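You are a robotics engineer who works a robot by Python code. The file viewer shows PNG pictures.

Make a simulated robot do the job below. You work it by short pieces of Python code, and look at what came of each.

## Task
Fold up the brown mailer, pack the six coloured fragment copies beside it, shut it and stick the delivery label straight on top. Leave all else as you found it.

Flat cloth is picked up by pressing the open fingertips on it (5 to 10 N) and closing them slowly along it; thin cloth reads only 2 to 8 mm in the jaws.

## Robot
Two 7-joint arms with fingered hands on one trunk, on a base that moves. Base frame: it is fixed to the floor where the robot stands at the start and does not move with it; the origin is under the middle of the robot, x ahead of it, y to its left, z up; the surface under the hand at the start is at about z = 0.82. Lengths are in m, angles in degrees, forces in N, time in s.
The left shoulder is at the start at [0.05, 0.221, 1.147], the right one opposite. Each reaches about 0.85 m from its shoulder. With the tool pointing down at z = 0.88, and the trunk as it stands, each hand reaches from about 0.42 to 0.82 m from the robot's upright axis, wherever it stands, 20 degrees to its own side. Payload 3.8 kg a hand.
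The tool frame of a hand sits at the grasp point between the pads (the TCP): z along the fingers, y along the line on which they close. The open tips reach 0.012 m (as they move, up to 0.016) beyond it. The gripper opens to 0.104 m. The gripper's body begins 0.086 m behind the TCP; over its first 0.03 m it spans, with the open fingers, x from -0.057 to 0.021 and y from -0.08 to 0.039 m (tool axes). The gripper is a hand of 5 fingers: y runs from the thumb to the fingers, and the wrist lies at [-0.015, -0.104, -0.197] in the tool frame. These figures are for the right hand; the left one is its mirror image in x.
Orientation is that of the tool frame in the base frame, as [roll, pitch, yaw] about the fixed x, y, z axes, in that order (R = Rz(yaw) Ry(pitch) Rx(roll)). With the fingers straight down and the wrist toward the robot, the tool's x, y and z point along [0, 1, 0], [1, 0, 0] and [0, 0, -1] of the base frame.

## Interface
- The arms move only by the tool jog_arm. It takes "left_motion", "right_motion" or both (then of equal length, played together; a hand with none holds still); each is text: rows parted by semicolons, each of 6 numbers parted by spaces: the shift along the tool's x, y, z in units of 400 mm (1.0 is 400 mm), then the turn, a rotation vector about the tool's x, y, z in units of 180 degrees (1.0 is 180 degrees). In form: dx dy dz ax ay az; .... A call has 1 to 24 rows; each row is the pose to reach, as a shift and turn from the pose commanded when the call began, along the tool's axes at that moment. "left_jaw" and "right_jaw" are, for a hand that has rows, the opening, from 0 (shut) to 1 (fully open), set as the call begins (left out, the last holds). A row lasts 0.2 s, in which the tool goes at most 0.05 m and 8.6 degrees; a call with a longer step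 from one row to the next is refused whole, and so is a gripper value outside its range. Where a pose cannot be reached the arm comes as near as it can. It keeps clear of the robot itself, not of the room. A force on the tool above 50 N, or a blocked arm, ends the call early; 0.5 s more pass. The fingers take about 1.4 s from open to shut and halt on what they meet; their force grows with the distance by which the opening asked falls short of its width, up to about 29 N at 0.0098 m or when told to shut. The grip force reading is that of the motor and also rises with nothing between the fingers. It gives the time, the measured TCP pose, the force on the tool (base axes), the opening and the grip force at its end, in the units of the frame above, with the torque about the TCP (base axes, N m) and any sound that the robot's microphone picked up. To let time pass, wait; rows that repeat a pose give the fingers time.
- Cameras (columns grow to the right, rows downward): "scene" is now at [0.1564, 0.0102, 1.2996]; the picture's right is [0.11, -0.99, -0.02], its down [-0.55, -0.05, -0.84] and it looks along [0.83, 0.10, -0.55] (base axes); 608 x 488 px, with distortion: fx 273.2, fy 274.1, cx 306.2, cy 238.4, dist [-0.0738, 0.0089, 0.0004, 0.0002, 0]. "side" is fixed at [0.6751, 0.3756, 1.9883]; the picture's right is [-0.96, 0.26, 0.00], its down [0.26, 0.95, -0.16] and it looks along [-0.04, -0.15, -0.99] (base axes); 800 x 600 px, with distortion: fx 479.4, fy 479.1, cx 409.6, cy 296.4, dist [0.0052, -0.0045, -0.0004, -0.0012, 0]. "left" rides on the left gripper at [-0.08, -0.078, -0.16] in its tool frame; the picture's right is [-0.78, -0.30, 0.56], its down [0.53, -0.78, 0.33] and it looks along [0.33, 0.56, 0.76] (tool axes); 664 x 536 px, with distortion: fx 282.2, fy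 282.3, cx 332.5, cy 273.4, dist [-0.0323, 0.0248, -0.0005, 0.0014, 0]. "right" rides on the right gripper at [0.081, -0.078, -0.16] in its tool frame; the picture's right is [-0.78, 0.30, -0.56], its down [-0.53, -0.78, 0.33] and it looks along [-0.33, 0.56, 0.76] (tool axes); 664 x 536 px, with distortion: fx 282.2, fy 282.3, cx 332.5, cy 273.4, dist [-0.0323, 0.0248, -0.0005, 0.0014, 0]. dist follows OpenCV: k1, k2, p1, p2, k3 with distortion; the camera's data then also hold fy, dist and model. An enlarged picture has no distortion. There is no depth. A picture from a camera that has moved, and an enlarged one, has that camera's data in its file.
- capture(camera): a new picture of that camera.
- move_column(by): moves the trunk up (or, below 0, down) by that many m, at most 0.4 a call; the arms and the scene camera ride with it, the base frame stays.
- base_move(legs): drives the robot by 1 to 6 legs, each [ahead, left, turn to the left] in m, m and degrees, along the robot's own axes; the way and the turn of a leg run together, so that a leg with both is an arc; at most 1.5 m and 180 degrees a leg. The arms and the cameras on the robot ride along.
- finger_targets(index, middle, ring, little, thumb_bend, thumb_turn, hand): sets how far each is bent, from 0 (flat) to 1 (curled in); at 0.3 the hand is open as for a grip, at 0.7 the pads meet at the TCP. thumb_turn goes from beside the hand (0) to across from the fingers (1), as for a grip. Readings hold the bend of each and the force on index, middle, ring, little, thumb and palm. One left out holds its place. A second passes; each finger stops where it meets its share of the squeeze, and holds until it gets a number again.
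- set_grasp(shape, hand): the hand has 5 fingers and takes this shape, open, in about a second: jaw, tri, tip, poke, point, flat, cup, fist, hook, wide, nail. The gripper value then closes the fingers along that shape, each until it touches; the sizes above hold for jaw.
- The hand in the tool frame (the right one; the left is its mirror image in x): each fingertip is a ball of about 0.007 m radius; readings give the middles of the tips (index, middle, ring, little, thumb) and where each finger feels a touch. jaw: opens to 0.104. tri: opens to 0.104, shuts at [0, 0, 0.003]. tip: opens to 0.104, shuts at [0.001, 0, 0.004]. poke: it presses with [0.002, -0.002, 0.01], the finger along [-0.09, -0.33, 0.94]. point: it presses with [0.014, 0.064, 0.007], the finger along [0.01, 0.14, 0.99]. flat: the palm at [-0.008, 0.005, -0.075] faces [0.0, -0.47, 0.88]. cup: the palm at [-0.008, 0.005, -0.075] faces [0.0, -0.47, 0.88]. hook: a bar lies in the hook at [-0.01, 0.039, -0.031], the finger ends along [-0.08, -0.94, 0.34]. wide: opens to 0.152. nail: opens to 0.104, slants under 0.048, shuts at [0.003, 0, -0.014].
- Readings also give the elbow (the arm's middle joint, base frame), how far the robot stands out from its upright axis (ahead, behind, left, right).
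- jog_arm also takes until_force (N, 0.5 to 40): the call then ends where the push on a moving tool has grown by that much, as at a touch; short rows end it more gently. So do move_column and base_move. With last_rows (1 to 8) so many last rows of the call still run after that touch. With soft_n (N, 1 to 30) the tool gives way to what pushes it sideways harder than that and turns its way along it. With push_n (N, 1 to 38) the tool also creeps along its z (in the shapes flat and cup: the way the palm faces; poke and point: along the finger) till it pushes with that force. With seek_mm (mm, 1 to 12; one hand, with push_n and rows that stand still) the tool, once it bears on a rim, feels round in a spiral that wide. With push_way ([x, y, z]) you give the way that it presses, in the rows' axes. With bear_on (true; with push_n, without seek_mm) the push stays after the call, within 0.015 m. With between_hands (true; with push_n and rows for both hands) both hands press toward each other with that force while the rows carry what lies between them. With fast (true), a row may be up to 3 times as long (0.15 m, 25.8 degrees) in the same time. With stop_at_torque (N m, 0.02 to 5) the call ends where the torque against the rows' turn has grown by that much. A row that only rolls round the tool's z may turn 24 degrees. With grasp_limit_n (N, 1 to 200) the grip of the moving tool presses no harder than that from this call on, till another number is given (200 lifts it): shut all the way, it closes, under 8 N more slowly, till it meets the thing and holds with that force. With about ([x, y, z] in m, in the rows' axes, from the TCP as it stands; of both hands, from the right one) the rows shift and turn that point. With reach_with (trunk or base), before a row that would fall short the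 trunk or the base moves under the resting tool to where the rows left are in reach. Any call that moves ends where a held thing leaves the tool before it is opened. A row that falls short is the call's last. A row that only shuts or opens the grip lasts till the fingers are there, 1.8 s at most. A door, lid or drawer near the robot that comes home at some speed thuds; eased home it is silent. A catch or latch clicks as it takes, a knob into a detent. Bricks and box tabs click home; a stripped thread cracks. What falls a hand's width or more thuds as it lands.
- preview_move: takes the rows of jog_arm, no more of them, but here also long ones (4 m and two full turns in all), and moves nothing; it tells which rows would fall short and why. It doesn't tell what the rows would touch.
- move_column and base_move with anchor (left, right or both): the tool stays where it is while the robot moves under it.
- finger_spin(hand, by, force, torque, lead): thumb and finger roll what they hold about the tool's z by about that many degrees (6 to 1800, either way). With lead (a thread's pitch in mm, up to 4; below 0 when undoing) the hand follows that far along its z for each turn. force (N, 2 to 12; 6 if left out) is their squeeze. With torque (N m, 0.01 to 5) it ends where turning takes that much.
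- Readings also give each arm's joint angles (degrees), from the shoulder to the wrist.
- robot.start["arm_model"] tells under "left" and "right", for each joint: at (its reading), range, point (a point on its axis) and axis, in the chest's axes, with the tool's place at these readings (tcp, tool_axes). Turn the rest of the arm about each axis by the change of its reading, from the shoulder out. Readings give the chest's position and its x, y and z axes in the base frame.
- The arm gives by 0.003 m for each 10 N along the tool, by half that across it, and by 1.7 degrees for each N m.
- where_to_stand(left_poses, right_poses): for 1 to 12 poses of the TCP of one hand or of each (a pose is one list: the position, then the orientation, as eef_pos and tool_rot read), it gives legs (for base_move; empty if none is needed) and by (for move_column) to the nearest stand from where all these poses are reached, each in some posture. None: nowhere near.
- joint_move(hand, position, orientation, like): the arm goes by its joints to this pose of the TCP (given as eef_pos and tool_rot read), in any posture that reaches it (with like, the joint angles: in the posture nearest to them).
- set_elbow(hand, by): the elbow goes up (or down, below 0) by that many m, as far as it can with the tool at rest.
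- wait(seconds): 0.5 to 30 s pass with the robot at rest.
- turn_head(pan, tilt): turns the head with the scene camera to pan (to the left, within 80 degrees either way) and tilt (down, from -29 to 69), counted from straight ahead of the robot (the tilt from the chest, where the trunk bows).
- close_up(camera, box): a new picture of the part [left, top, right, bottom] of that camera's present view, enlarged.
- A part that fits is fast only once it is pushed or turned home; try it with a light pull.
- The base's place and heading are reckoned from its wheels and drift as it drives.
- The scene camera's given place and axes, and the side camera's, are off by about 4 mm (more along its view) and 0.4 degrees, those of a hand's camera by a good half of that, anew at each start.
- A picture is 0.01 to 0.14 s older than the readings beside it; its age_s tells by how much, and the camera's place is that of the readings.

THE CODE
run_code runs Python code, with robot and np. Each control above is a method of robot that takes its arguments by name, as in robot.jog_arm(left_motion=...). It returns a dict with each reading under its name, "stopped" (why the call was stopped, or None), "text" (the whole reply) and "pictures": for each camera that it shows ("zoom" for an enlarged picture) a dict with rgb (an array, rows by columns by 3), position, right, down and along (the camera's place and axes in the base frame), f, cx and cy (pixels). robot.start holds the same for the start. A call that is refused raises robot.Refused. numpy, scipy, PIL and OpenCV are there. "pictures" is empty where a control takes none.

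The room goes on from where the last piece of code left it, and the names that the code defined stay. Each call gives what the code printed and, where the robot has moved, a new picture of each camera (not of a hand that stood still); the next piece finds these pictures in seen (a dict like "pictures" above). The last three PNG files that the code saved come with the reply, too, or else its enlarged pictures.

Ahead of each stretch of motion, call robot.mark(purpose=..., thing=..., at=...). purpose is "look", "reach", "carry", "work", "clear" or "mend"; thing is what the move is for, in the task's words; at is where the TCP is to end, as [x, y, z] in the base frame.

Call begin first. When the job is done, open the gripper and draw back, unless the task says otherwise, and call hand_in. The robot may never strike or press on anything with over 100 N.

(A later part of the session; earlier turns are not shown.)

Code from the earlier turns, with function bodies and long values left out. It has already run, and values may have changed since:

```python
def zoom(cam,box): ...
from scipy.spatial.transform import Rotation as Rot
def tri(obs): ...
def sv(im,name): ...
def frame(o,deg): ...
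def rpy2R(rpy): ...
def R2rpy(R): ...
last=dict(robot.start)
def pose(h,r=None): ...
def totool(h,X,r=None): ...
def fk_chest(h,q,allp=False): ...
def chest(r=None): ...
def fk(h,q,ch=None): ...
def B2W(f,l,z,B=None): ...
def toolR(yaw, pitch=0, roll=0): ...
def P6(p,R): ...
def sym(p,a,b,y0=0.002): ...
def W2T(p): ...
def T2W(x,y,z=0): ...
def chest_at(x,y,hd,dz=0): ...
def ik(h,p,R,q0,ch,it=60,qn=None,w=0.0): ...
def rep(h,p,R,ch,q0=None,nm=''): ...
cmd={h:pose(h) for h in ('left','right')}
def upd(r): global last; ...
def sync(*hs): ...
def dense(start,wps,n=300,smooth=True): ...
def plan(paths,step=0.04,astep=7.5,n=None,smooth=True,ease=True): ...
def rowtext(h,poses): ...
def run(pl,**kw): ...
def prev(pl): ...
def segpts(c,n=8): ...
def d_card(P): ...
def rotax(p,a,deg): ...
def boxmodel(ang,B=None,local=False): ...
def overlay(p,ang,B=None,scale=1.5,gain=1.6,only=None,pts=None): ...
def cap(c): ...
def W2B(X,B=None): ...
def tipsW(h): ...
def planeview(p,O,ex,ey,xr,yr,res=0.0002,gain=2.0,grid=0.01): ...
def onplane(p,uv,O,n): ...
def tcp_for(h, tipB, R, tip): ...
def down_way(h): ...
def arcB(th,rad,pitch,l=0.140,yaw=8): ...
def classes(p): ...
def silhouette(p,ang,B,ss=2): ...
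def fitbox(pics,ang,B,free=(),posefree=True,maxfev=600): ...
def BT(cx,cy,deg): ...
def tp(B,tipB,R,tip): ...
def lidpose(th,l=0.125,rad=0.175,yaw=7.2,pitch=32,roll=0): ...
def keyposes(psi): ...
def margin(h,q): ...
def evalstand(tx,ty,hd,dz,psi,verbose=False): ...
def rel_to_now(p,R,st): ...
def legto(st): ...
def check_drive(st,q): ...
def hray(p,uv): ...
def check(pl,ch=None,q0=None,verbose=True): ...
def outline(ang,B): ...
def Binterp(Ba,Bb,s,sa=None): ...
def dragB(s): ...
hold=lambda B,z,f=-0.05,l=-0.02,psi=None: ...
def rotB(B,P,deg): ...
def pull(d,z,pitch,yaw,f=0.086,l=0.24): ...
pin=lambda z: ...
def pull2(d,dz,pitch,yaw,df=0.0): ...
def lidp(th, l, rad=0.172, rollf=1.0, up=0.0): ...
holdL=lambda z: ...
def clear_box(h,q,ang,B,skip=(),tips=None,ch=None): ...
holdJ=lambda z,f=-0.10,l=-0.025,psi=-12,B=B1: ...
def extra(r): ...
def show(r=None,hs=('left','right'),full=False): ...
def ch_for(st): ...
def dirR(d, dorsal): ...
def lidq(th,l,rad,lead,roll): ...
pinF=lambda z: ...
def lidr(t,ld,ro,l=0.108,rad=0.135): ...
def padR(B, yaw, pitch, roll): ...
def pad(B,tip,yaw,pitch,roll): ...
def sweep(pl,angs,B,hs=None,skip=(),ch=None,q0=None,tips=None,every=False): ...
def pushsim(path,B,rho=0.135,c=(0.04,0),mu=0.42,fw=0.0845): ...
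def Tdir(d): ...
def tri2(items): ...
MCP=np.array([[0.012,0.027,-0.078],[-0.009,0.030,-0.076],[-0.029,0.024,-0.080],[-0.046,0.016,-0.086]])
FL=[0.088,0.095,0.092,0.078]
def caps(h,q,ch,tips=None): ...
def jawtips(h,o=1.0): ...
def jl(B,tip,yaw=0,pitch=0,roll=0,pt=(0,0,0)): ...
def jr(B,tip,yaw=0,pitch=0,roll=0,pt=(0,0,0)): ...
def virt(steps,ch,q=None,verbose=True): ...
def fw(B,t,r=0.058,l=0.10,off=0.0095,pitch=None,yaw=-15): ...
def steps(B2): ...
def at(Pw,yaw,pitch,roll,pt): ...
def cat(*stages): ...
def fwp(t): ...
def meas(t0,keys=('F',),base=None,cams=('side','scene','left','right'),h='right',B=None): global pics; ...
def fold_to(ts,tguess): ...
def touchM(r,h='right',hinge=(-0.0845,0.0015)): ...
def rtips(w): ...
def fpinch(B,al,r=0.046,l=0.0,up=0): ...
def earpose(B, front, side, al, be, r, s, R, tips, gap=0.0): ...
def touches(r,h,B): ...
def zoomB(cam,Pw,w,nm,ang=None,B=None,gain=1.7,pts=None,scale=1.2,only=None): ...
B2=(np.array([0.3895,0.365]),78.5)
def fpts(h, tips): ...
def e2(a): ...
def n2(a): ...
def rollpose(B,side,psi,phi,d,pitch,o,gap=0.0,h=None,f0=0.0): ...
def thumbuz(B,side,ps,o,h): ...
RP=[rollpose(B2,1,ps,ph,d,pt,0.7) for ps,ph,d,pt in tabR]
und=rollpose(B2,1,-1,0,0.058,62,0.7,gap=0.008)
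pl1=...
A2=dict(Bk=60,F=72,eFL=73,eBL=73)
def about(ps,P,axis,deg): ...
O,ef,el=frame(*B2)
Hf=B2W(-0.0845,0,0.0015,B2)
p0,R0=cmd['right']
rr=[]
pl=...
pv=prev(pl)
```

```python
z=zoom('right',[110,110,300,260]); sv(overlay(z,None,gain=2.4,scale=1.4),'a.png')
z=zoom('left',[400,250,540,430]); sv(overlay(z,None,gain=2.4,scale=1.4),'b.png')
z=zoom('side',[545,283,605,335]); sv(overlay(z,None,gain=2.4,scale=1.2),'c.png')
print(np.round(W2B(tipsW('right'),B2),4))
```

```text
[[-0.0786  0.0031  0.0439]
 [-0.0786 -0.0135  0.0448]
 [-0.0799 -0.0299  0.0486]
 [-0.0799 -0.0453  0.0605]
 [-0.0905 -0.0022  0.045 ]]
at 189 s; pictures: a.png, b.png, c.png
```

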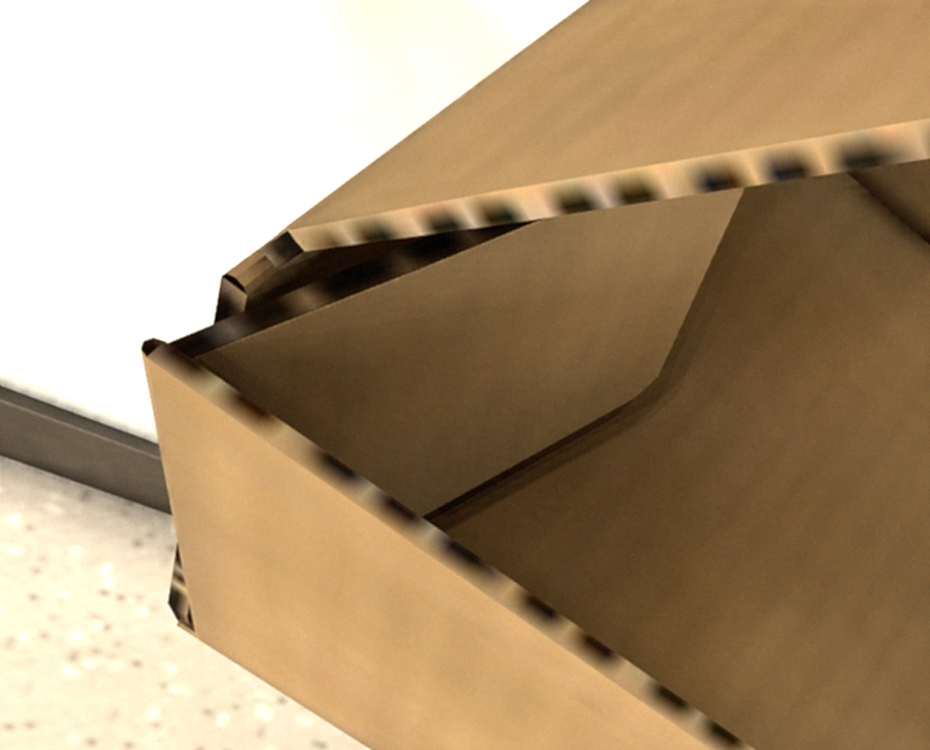

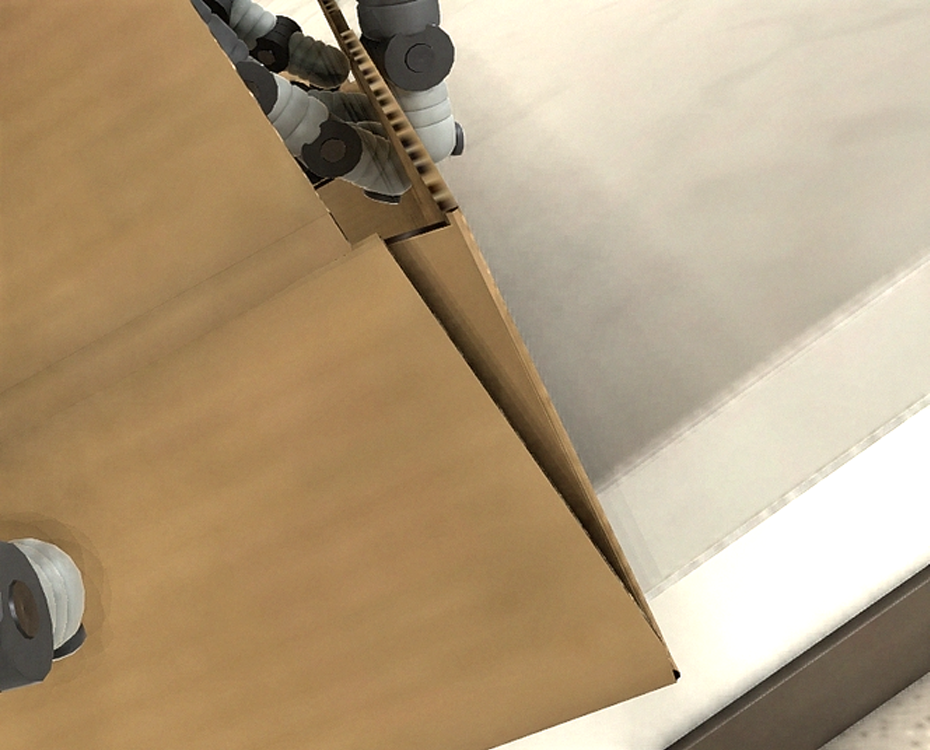

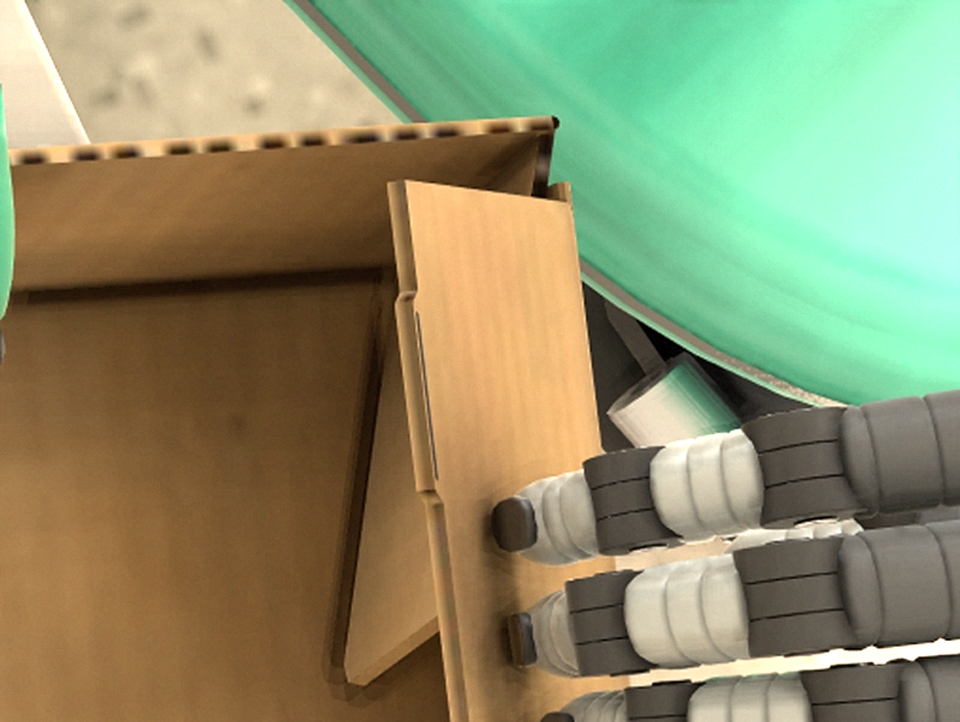

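```python
B2=(B2W(0.003,0,0,B2)[:2],78.5); O,ef,el=frame(*B2)
p0,R0=cmd['right']
rr=[(p0+ef*d_,R0) for d_ in (0.003,0.0055,0.0055,0.0055)]
pl={'left':[rollpose(B2,1,90,42,0.058,48,0.7),rollpose(B2,1,90,49,0.058,46,0.7),rollpose(B2,1,90,58,0.058,43,0.7),rollpose(B2,1,90,67,0.058,40,0.7)],'right':rr}
robot.mark(purpose='work',thing='brown mailer',at=list(map(float,pl['left'][-1][0])))
r=run(pl); show(r); touches(r,'left',B2)
pics={c:cap(c) for c in ['scene','side','left','right']}
a_,Bq=fitbox([pics[c] for c in ('right','side','scene','left')],dict(A2,F=90,eFL=95,eBL=95,oL=90,iL=64),B2,free=('Bk','oL','iL'),posefree=False); print(a_,Bq)
zs=zoomB('side',B2W(0.0,0.1,0.04,B2),75,'a.png',None,Bq,gain=2.2)
z=zoom('right',[100,40,400,280]); sv(overlay(z,None,gain=2.4,scale=1.4),'b.png')
z=zoom('scene',[150,265,320,395]); sv(overlay(z,None,gain=2.4,scale=1.4),'c.png')
```

```text
t 190.3 stopped: None {}
  left [0.2772, 0.3772, 0.9134] [139.6, -0.4, 78.7] F [-1.9, 0.4, 2.7] w 0.0726 ff [0.1, 3.4, 0.1, 0.1, 0.0, 0.0] q [23, 44, -44, 109, 19, -14, 25] elbT [-0.174, 0.541, 1.016]
  right [0.3767, 0.2862, 0.8677] [-179.7, -0.5, 170.9] F [-2.2, -5.0, 15.2] w 0.0 ff [16.5, 4.8, 4.2, 0.0, 28.9, 0.0] q [79, 36, -94, 78, 90, -40, -14] elbT [0.236, -0.136, 1.155]
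  touch left 1 [-0.0067  0.0711  0.1125] 3.4
{'Bk': 60.6, 'F': 90.0, 'eFL': 95.0, 'eBL': 95.0, 'oL': 95.1, 'iL': 58.3} (array([0.3901, 0.3679]), 78.5)
at 190 s; pictures: scene, right, left, side, a.png, b.png, c.png
```

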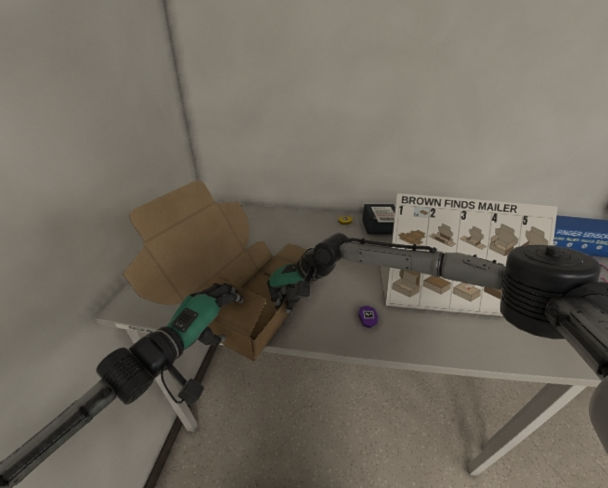

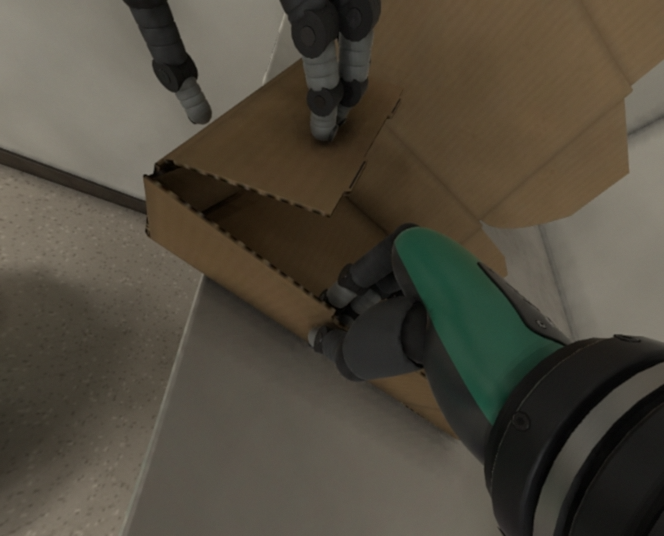

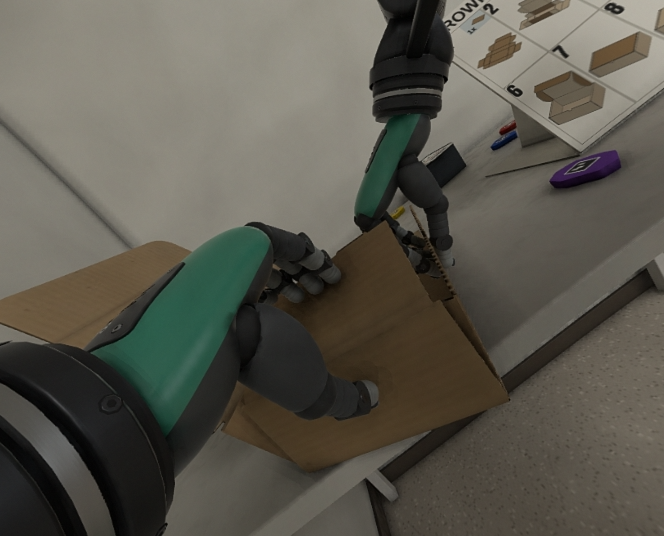

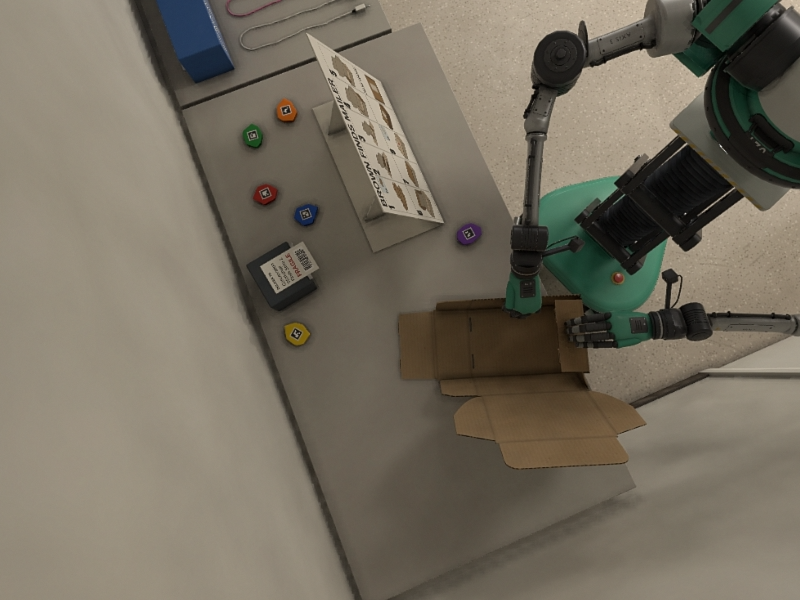

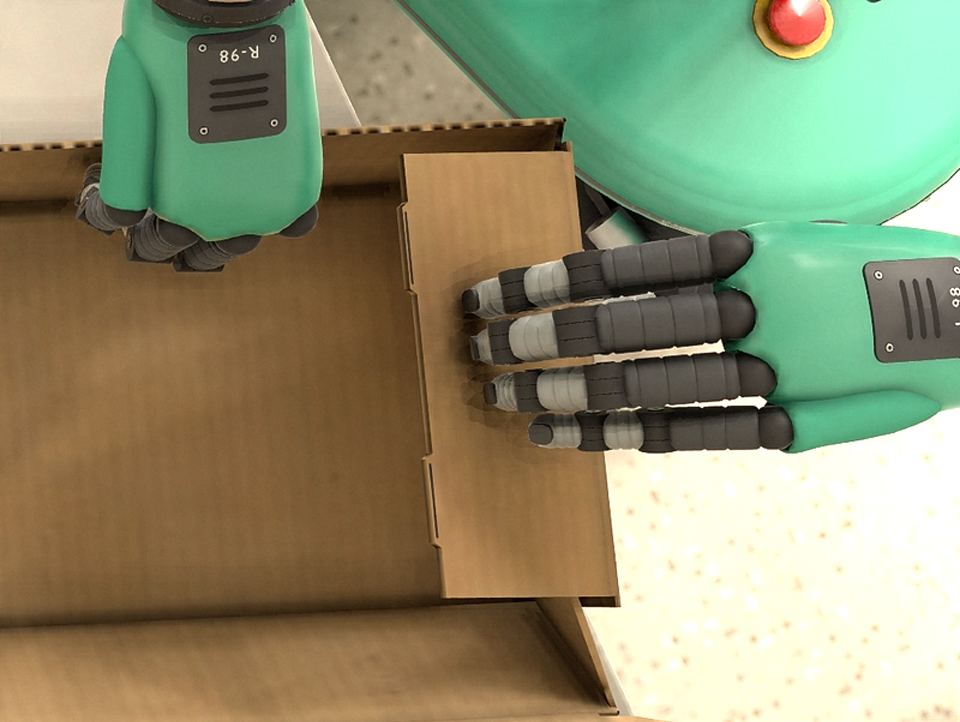

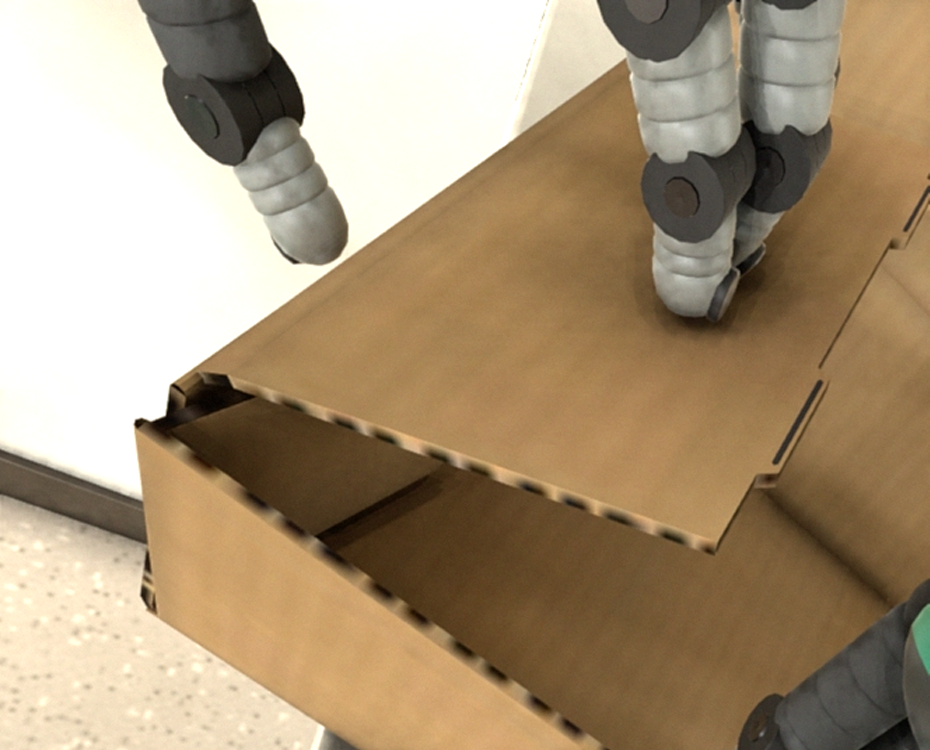

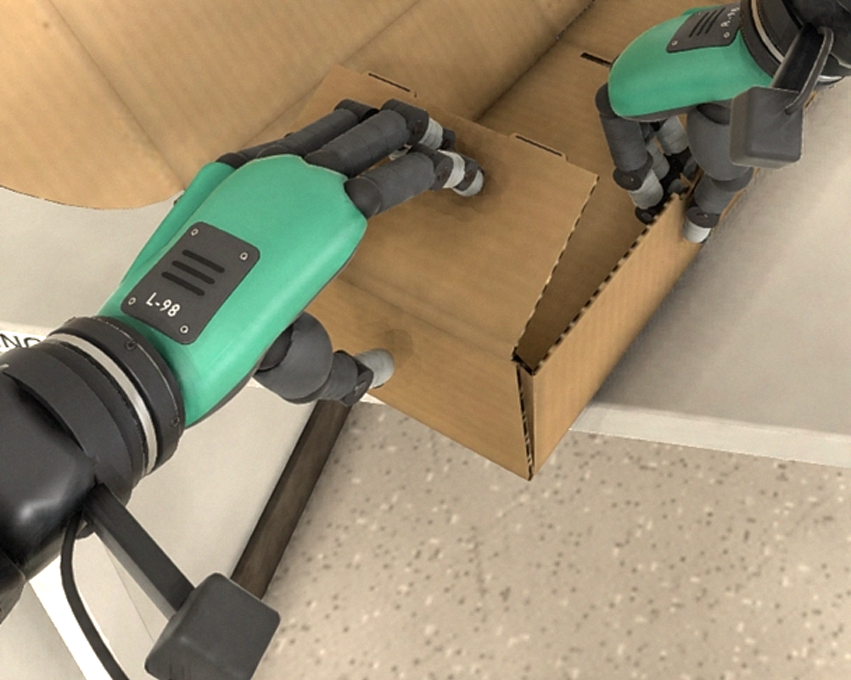

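```python
A2=dict(Bk=60.5,F=85,eFL=107,eBL=103,oL=93,iL=60); sync()
RT=rtips(0.1)
def lidhook(B,al,l=0.0,deep=0.02,gap=0.0,yaw=-10,pitch=30):
    a_=np.radians(al); r_=0.3205-deep; o=0.009+gap
    return jr(B,(0.0845+r_*np.cos(a_)+o*np.sin(a_),l,0.0015+r_*np.sin(a_)-o*np.cos(a_)),yaw,pitch,0,RT[2])
for pit in (25,38):
    e=lidhook(B2,60.5,0.0,0.0,0.025,pitch=pit); 
    pl=cat(({'right':[(cmd['right'][0]+[0,0,0.02],cmd['right'][1]),jr(B2,(-0.06,-0.005,0.15),-4,8),jr(B2,(0.10,-0.01,0.29),-10,pit-5),(e[0]+[0,0,0.04]-0.03*ef,e[1]),e]},dict(step=0.04)),
           ({'right':[lidhook(B2,60.5,0,0.015,0.012,pitch=pit)]+[lidhook(B2,al,0,0.02,0.003,pitch=pit) for al in (66,74,82,90)]},dict(step=0.025)))
    sv_t=last['right_fingertips']; last['right_fingertips']=RT.tolist()
    q=check(pl); sweep(pl,A2,B2,every=True); last['right_fingertips']=sv_t
    print(prev(pl)[:200])
```

```text
23 rows {'ik_right': (-0.049, 13, 2.2), 'lim_right': (8.378, 12), 'wall': (0.14, 0, 'left', 'elbow'), 'backwall': (0.47, 8, 'right', 'f3'), 'card': (0.192, 0, 'right', 'j6'), 'table': (0.114, 0, 'right', 'thenar'), 'hands': (0.055, 0, 'f0', 'f0')} {'right': [99, 29, -95, 87, 64, -30, 34]}
right [(0, 0.03, 'f0', 'iL'), (1, 0.036, 'f0', 'iL'), (2, 0.048, 'f0', 'iL'), (3, 0.061, 'thumb', 'iL'), (4, 0.077, 'thumb', 'iL'), (5, 0.097, 'thumb', 'iL'), (6, 0.118, 'thumb', 'iL'), (7, 0.113, 'f0', 'tuck'), (8, 0.09, 'f0', 'tuck'), (9, 0.061, 'f0', 'tuck'), (10, 0.033, 'f0', 'tuck'), (11, 0.013, 'f1', 'tuck'), (12, -0.007, 'f0', 'tuck'), (13, -0.008, 'f2', 'tuck'), (14, -0.007, 'f0', 'tuck'), (15, -0.008, 'f0', 'tuck'), (16, 0.002, 'f0', 'tuck'), (17, 0.025, 'f0', 'tuck'), (18, 0.048, 'f0', 'tuck'), (19, 0.07, 'f0', 'tuck'), (20, 0.092, 'f0', 'tuck'), (21, 0.113, 'f0', 'tuck'), (22, 0.12, 'thumb', 'iL')]
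right hand would fall short: row 13, 14, 15 (row 13: the arm is stretched; short by 0.022 m and 0.0 degrees; another posture of the arm reaches the last pose; with reach_with the robot looks for a pla
23 rows {'ik_right': (-0.013, 13, 0.2), 'lim_right': (2.695, 14), 'wall': (0.14, 0, 'left', 'elbow'), 'backwall': (0.474, 8, 'right', 'f3'), 'card': (0.192, 0, 'right', 'j6'), 'table': (0.114, 0, 'right', 'thenar'), 'hands': (0.055, 0, 'f0', 'f0')} {'right': [74, 30, -71, 91, 39, -28, 34]}
right [(0, 0.03, 'f0', 'iL'), (1, 0.036, 'f0', 'iL'), (2, 0.049, 'f0', 'iL'), (3, 0.06, 'thumb', 'iL'), (4, 0.075, 'thumb', 'iL'), (5, 0.094, 'thumb', 'iL'), (6, 0.114, 'thumb', 'iL'), (7, 0.118, 'f0', 'tuck'), (8, 0.096, 'f0', 'tuck'), (9, 0.066, 'f0', 'tuck'), (10, 0.037, 'f0', 'tuck'), (11, 0.015, 'f0', 'tuck'), (12, 0.007, 'f3', 'tuck'), (13, -0.007, 'f3', 'tuck'), (14, -0.007, 'f0', 'tuck'), (15, -0.007, 'f0', 'tuck'), (16, 0.001, 'f0', 'tuck'), (17, 0.024, 'f0', 'tuck'), (18, 0.047, 'f0', 'tuck'), (19, 0.07, 'f0', 'tuck'), (20, 0.091, 'f0', 'tuck'), (21, 0.096, 'thumb', 'iL'), (22, 0.098, 'thumb', 'iL')]
right hand would fall short: row 14 (row 14: the arm is stretched; short by 0.017 m and 0.0 degrees; another posture of the arm reaches the last pose; with reach_with the robot looks for a place from
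at 190 s; pictures: scene, side
```

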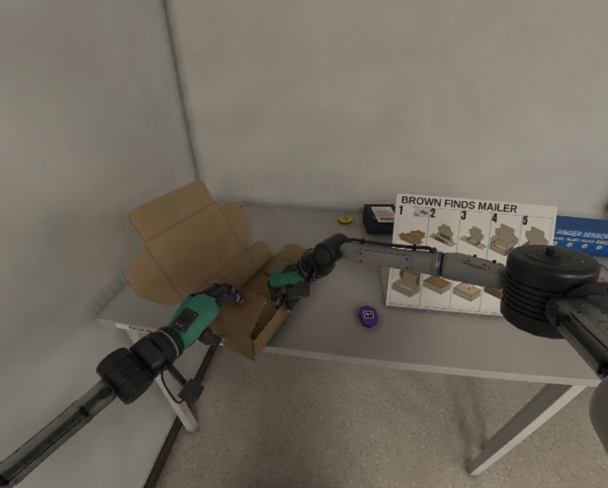

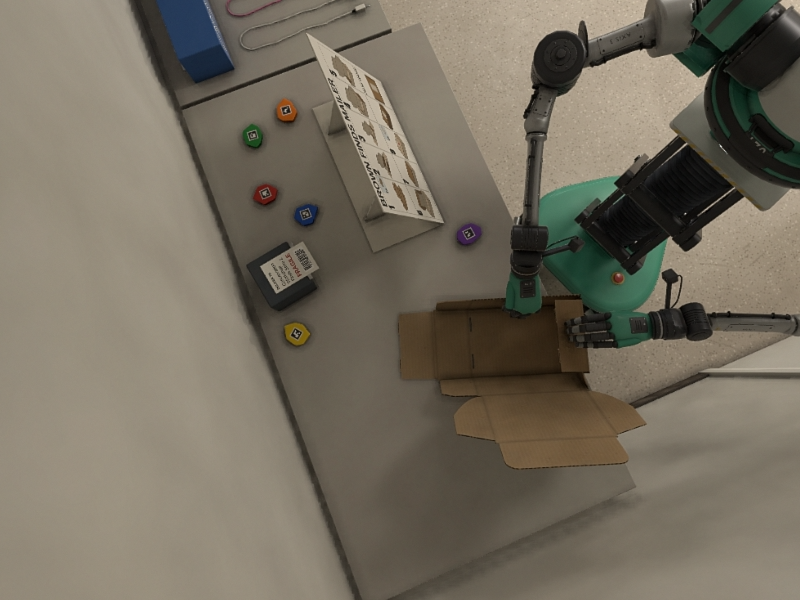

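```python
def fall(h,tips):
    m=np.array([1 if h=='right' else -1,1,1.]); T=np.array(tips)*m; P=[];Rr=[]
    for i in range(4):
        v=T[i]-MCP[i]; L=np.linalg.norm(v); n=np.array([0,v[2],-v[1]]); n/=np.linalg.norm(n); b=np.sqrt(max(0,FL[i]**2-L*L))/2
        k1=MCP[i]+0.5*v+0.85*b*n; k2=MCP[i]+0.85*v+0.55*b*n
        for a_,b_,r_ in ((MCP[i],k1,0.009),(k1,k2,0.008),(k2,T[i],0.007)):
            for s in np.linspace(0,1,9): P.append((a_+s*(b_-a_))*m); Rr.append(r_)
    return np.array(P),np.array(Rr)
def edgehook(B,al,l,yaw,pitch,deep=0.022,gap=0.0,h='right',tips=None):
    tips=RT if tips is None else tips
    a_=np.radians(al); E=B2W(0.0845+0.3205*np.cos(a_),l,0.0015+0.3205*np.sin(a_),B); R=toolR(B[1]+yaw,pitch,0); el_=frame(*B)[2]
    P,Rr=fall(h,tips); Q=(P-tips[1])@R.T
    for dl in np.arange(0.06,-0.02,-0.0005):
        X=Q+deep*R[:,2]+dl*R[:,1]; X=X-np.outer(X@el_,el_)
        if (np.linalg.norm(X,axis=1)-Rr).min()<0.001: break
    return E+deep*R[:,2]+(dl+gap)*R[:,1]-R@tips[1],R
for l_,yw,pit in ((0.06,-18,42),(0.07,-22,48)):
    e=edgehook(B2,60.5,l_,yw,pit,0.022,0.012)
    pl=cat(({'right':[(cmd['right'][0]+[0,0,0.025],cmd['right'][1]),jr(B2,(-0.06,-0.005,0.15),-6,10),jr(B2,(0.09,0.03,0.265),yw,pit-6),(e[0]-0.045*e[1][:,2]+0.008*e[1][:,1],e[1]),e]},dict(step=0.04)),
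           ({'right':[edgehook(B2,al,l_,yw,p_) for al,p_ in ((62,pit),(69,pit-5),(76,pit-11),(83,pit-17),(90,pit-23))]},dict(step=0.028)))
    sv_t=last['right_fingertips']; last['right_fingertips']=RT.tolist()
    q=check(pl); sweep(pl,A2,B2,every=True); print(clear_box('right',q['right'],dict(A2,Bk=90),B2)[:4]); last['right_fingertips']=sv_t
    print(prev(pl)[:200])
```

```text
22 rows {'ik_right': (-0.0, 21, 0.0), 'lim_right': (10.716, 13), 'wall': (0.14, 0, 'left', 'elbow'), 'backwall': (0.514, 13, 'right', 'f3'), 'card': (0.192, 0, 'right', 'j6'), 'table': (0.114, 0, 'right', 'thenar'), 'hands': (0.055, 0, 'f0', 'f0')} {'right': [92, 21, -80, 89, 53, -53, 43]}
right [(0, 0.03, 'f0', 'iL'), (1, 0.037, 'f0', 'iL'), (2, 0.048, 'thumb', 'F'), (3, 0.052, 'thumb', 'iL'), (4, 0.058, 'thumb', 'iL'), (5, 0.069, 'thumb', 'iL'), (6, 0.084, 'thumb', 'iL'), (7, 0.093, 'thumb', 'iL'), (8, 0.083, 'f0', 'tuck'), (9, 0.059, 'f0', 'tuck'), (10, 0.037, 'f0', 'tuck'), (11, 0.031, 'f1', 'tuck'), (12, 0.01, 'thumb', 'lid'), (13, -0.004, 'thumb', 'lid'), (14, 0.003, 'f2', 'tuck'), (15, -0.004, 'f0', 'tuck'), (16, 0.018, 'f0', 'tuck'), (17, 0.041, 'f0', 'tuck'), (18, 0.064, 'f0', 'tuck'), (19, 0.086, 'f0', 'tuck'), (20, 0.108, 'f0', 'tuck'), (21, 0.119, 'f0', 'tuck')]
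[(0.001, 'f3', 'tuck'), (0.007, 'f3', 'tuck'), (0.008, 'f2', 'tuck'), (0.009, 'f2', 'tuck')]
every row is in reach
right fingertips at the last pose, as now bent (base frame): [[0.323, 0.451, 1.101], [0.339, 0.443, 1.101], [0.35, 0.432, 1.105], [0.361, 0.421, 1.116], [0.322, 0.439, 1.098]]
22 rows {'ik_right': (-0.0, 21, 0.0), 'lim_right': (9.203, 13), 'wall': (0.14, 0, 'left', 'elbow'), 'backwall': (0.518, 7, 'right', 'f3'), 'card': (0.192, 0, 'right', 'j6'), 'table': (0.114, 0, 'right', 'thenar'), 'hands': (0.033, 14, 'palm2', 'j6')} {'right': [83, 20, -74, 94, 36, -57, 51]}
right [(0, 0.03, 'f0', 'iL'), (1, 0.037, 'f0', 'iL'), (2, 0.049, 'thumb', 'F'), (3, 0.052, 'thumb', 'iL'), (4, 0.057, 'thumb', 'iL'), (5, 0.068, 'thumb', 'iL'), (6, 0.082, 'thumb', 'iL'), (7, 0.09, 'thumb', 'iL'), (8, 0.087, 'f0', 'tuck'), (9, 0.062, 'f0', 'tuck'), (10, 0.04, 'f0', 'tuck'), (11, 0.03, 'f0', 'tuck'), (12, 0.001, 'thumb', 'lid'), (13, -0.006, 'thumb', 'lid'), (14, -0.006, 'thumb', 'lid'), (15, -0.004, 'f0', 'tuck'), (16, 0.019, 'f0', 'tuck'), (17, 0.041, 'f0', 'tuck'), (18, 0.064, 'f0', 'tuck'), (19, 0.087, 'f0', 'tuck'), (20, 0.108, 'f0', 'tuck'), (21, 0.119, 'f0', 'tuck')]
[(0.001, 'f3', 'tuck'), (0.007, 'f2', 'tuck'), (0.008, 'f2', 'tuck'), (0.009, 'f3', 'tuck')]
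every row is in reach
right fingertips at the last pose, as now bent (base frame): [[0.314, 0.458, 1.098], [0.329, 0.448, 1.098], [0.34, 0.437, 1.102], [0.349, 0.424, 1.113], [0.312, 0.446, 1.094]]
at 190 s; pictures: scene, side
```

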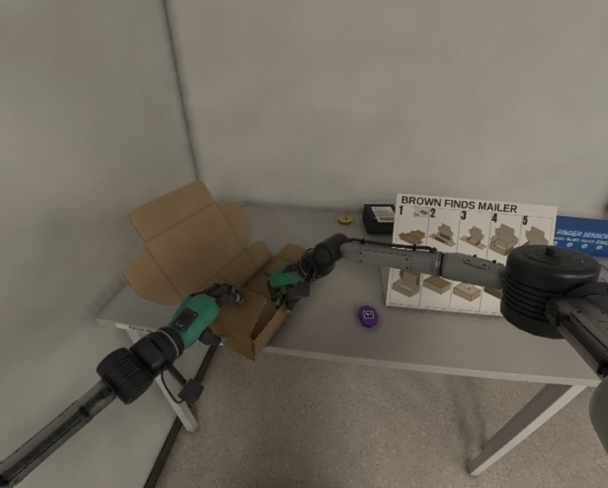

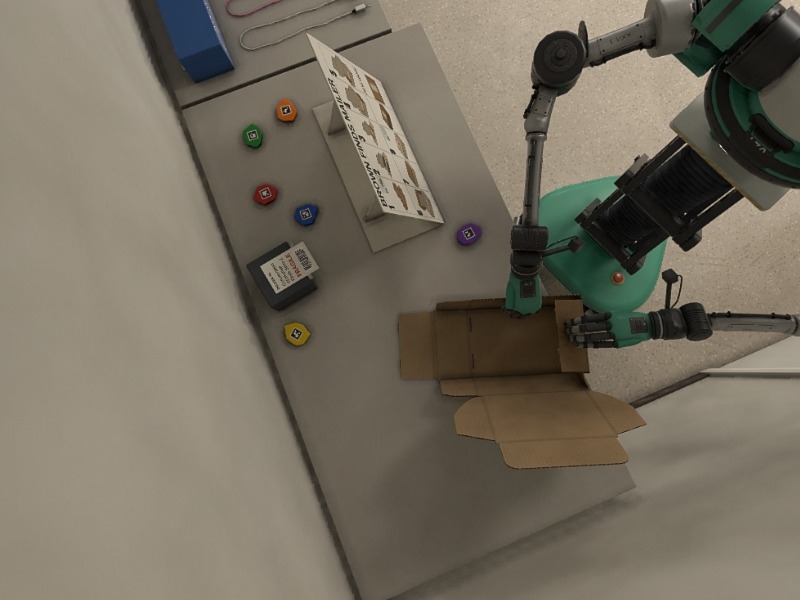

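```python
sync('right'); cmd['right']=(cmd['right'][0]-[0,0,0.0045]+0.0015*ef,cmd['right'][1])
e=edgehook(B2,60.5,0.06,-17,38,0.022,0.009)
c0_=cmd['right']
pl=cat(({'right':[(c0_[0]+[0,0,0.002],c0_[1])]},dict(n=1)),
       ({'right':[(c0_[0]+[0,0,0.03],c0_[1]),jr(B2,(-0.06,-0.005,0.15),-6,10),jr(B2,(0.09,0.03,0.265),-17,33),(e[0]-0.045*e[1][:,2]+0.008*e[1][:,1],e[1]),e]},dict(step=0.04)))
sv_t=last['right_fingertips']; last['right_fingertips']=RT.tolist()
q=check(pl); sweep(pl,A2,B2); last['right_fingertips']=sv_t
pv=prev(pl); print(pv[:100])
if pv.startswith('every row'):
    robot.mark(purpose='reach',thing='brown mailer',at=list(map(float,e[0])))
    r=run(pl,right_jaw=0.69); show(r); touches(r,'left',B2); print(np.round(pose('right')[0]-e[0],4)); sync('right')
    pics={c:cap(c) for c in ['scene','side','left','right']}
    a_,Bq=fitbox([pics[c] for c in ('side','scene','left')],A2,B2,free=('Bk',),posefree=False); print(a_,Bq)
    zs=zoomB('side',B2W(0.0,0.1,0.04,B2),75,'a.png',None,Bq,gain=2.2)
    sv(overlay(pics['right'],a_,Bq),'b.png')
```

```text
15 rows {'ik_right': (-0.0, 14, 0.0), 'lim_right': (11.021, 14), 'wall': (0.14, 0, 'left', 'elbow'), 'backwall': (0.514, 14, 'right', 'f3'), 'card': (0.184, 0, 'right', 'j6'), 'table': (0.093, 0, 'right', 'thenar'), 'hands': (0.055, 1, 'f0', 'f0')} {'right': [84, -12, -83, 37, 30, -19, 49]}
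right [(14, 0.003, 'thumb', 'lid'), (13, 0.017, 'thumb', 'lid'), (0, 0.027, 'palm1', 'iL'), (12, 0.029, 'f1', 'tuck'), (1, 0.03, 'f0', 'iL')]
every row is in reach
right fingertips at the last pose, as now bent (base frame): [[0.362, 0.617, 1
t 194.1 stopped: None {}
  left [0.2807, 0.3779, 0.9124] [139.7, -0.3, 78.6] F [-1.0, 0.6, 2.4] w 0.0724 ff [0.0, 2.5, 0.1, 0.1, 0.0, 0.1] q [23, 44, -44, 109, 19, -15, 25] elbT [-0.17, 0.538, 1.012]
  right [0.3648, 0.6096, 1.0596] [142.6, 0.0, 151.4] F [-0.7, 0.3, 0.1] w 0.1045 ff [0.1, 0.0, 0.0, 0.1, 0.1, 0.0] q [85, -11, -87, 38, 31, -19, 53] elbT [0.185, 0.089, 1.178]
  touch left 1 [-0.0036  0.0689  0.1125] 2.5
[ 0.0023  0.0008 -0.0057]
{'Bk': 60.2, 'F': 85.0, 'eFL': 107.0, 'eBL': 103.0, 'oL': 93.0, 'iL': 60.0} (array([0.3901, 0.3679]), 78.5)
at 194 s; pictures: scene, right, side, a.png, b.png
```

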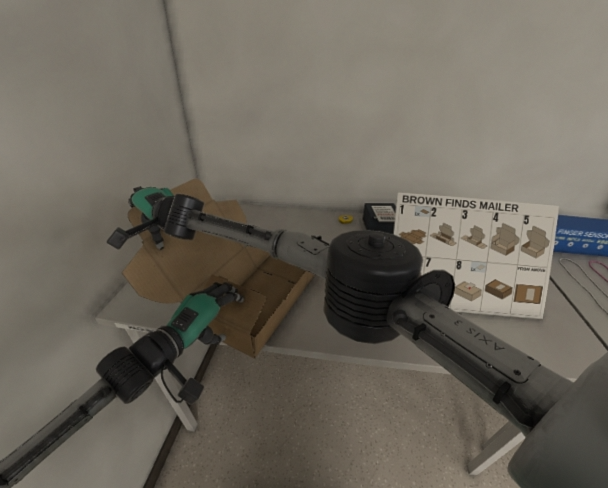

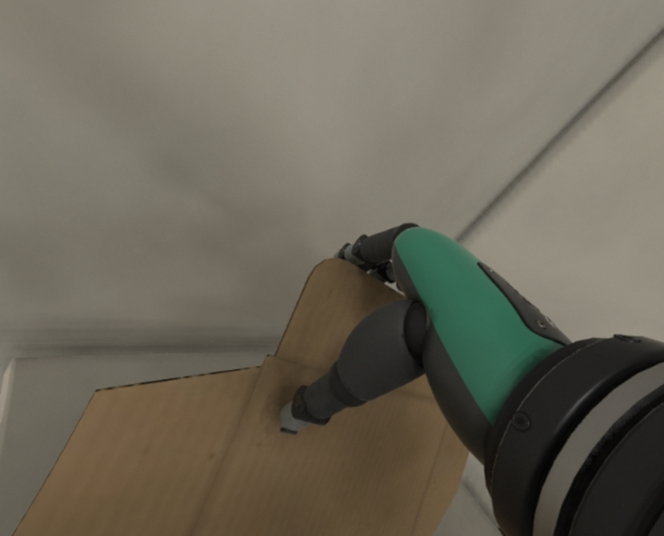

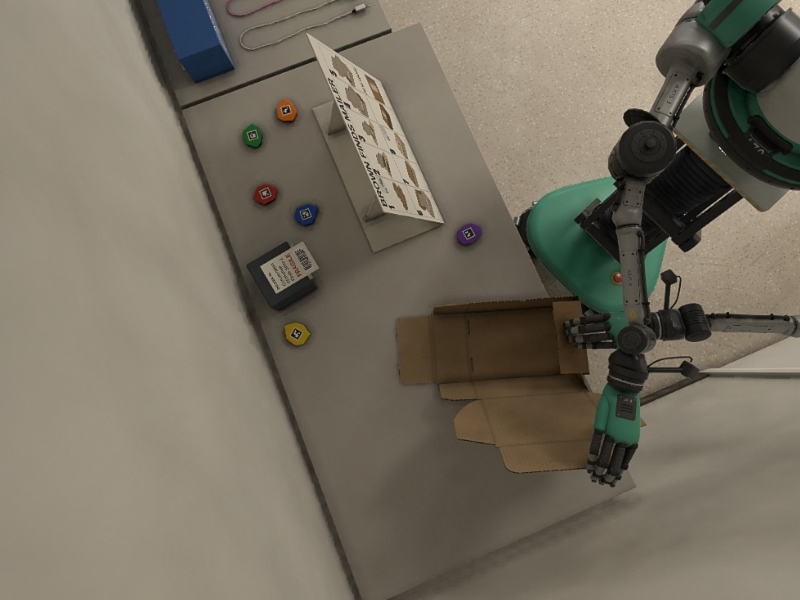

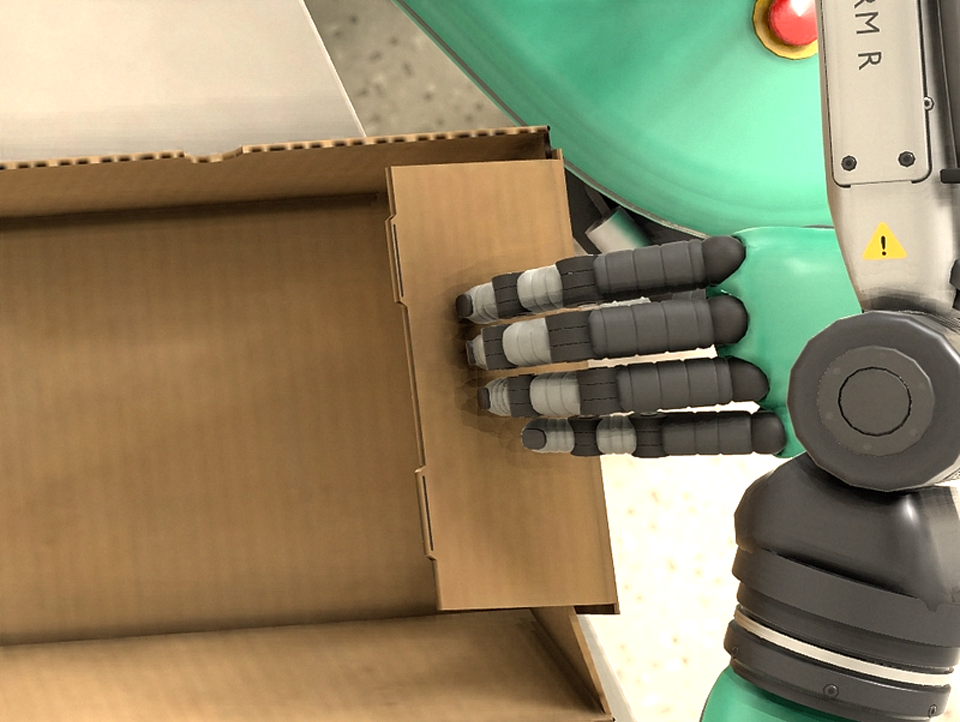

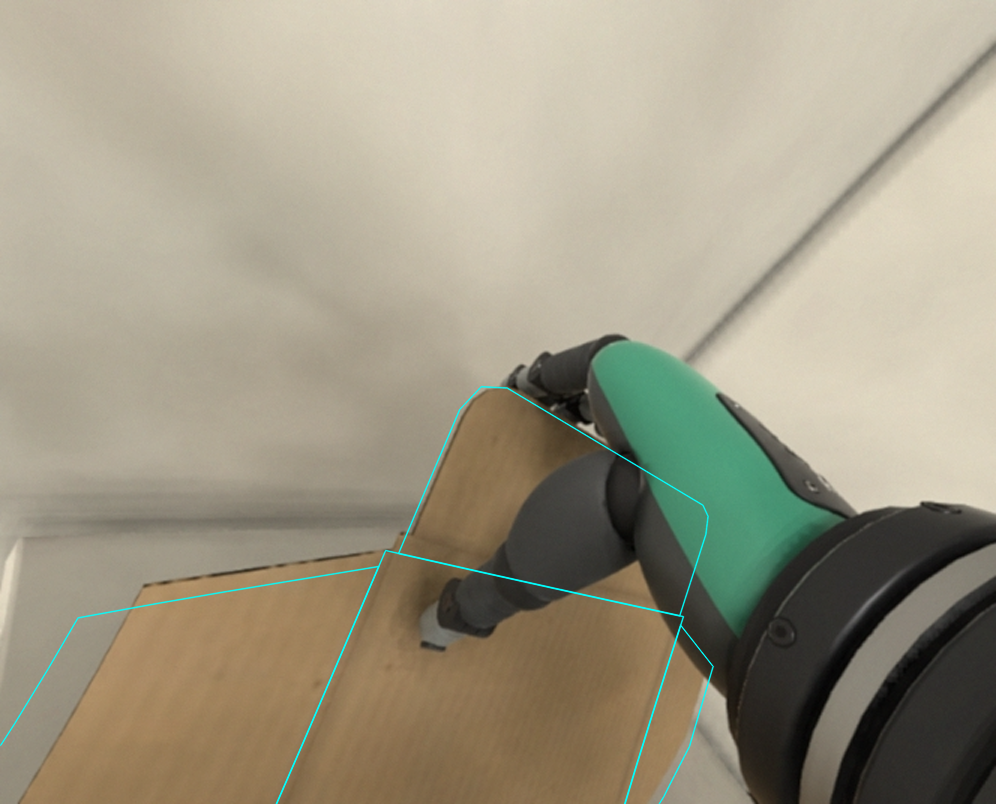

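```python
B2=(B2W(0.003,-0.003,0,B2)[:2],79.3); O,ef,el=frame(*B2)
pl=plan({'right':[edgehook(B2,al,0.06,yw,p_,0.024) for al,yw,p_ in ((62,-17,38),(69,-14,33),(76,-11,27),(83,-8,21),(90,-6,15))]},step=0.026)
q=check(pl); pv=prev(pl); print(pv[:100])
if pv.startswith('every row'):
    robot.mark(purpose='work',thing='brown mailer',at=list(map(float,pl['right'][-1][0])))
    r=run(pl); show(r); touches(r,'left',B2); touches(r,'right',B2)
    pics={c:cap(c) for c in ['scene','side','left','right']}
    a_,Bq=fitbox([pics[c] for c in ('side','scene','left')],dict(A2,Bk=85,lid=4),B2,free=('Bk','lid'),posefree=False); print(a_,Bq)
    zs=zoomB('side',B2W(0.0,0.1,0.04,B2),75,'a.png',None,Bq,gain=2.2)
    sv(overlay(pics['left'],a_,Bq),'b.png')
    z=zoom('scene',[150,265,320,395]); sv(overlay(z,None,gain=2.4,scale=1.4),'c.png')
```

```text
9 rows {'ik_right': (-0.0, 8, 0.0), 'lim_right': (16.227, 0), 'wall': (0.138, 0, 'left', 'elbow'), 'backwall': (0.517, 0, 'right', 'f3'), 'card': (0.352, 3, 'right', 'elbow'), 'table': (0.247, 0, 'right', 'thenar'), 'hands': (0.088, 0, 'palm2', 'j6')} {'right': [102, 23, -92, 83, 81, -42, 20]}
every row is in reach
right fingertips at the last pose, as now bent (base frame): [[0.34, 0.49, 1.1
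t 196.5 stopped: None {}
  left [0.2805, 0.3778, 0.9121] [139.8, -0.3, 78.6] F [-0.6, -0.2, 0.7] w 0.0728 ff [0.0, 1.6, 0.0, 0.0, 0.0, 0.0] q [23, 44, -44, 109, 19, -14, 25] elbT [-0.169, 0.535, 1.014]
  right [0.3277, 0.433, 1.1109] [165.0, -0.3, 163.3] F [0.1, 1.1, 0.2] w 0.103 ff [0.2, 0.0, 0.0, 0.1, 0.0, 0.0] q [101, 24, -90, 83, 80, -43, 21] elbT [0.247, -0.073, 1.256]
  touch left 1 [-0.0056  0.0703  0.1114] 1.6
{'Bk': 81.0, 'F': 85.0, 'eFL': 107.0, 'eBL': 103.0, 'oL': 93.0, 'iL': 60.0, 'lid': 14.6} (array([0.3936, 0.3703]), 79.3)
at 196 s; pictures: scene, right, side, a.png, b.png, c.png
```

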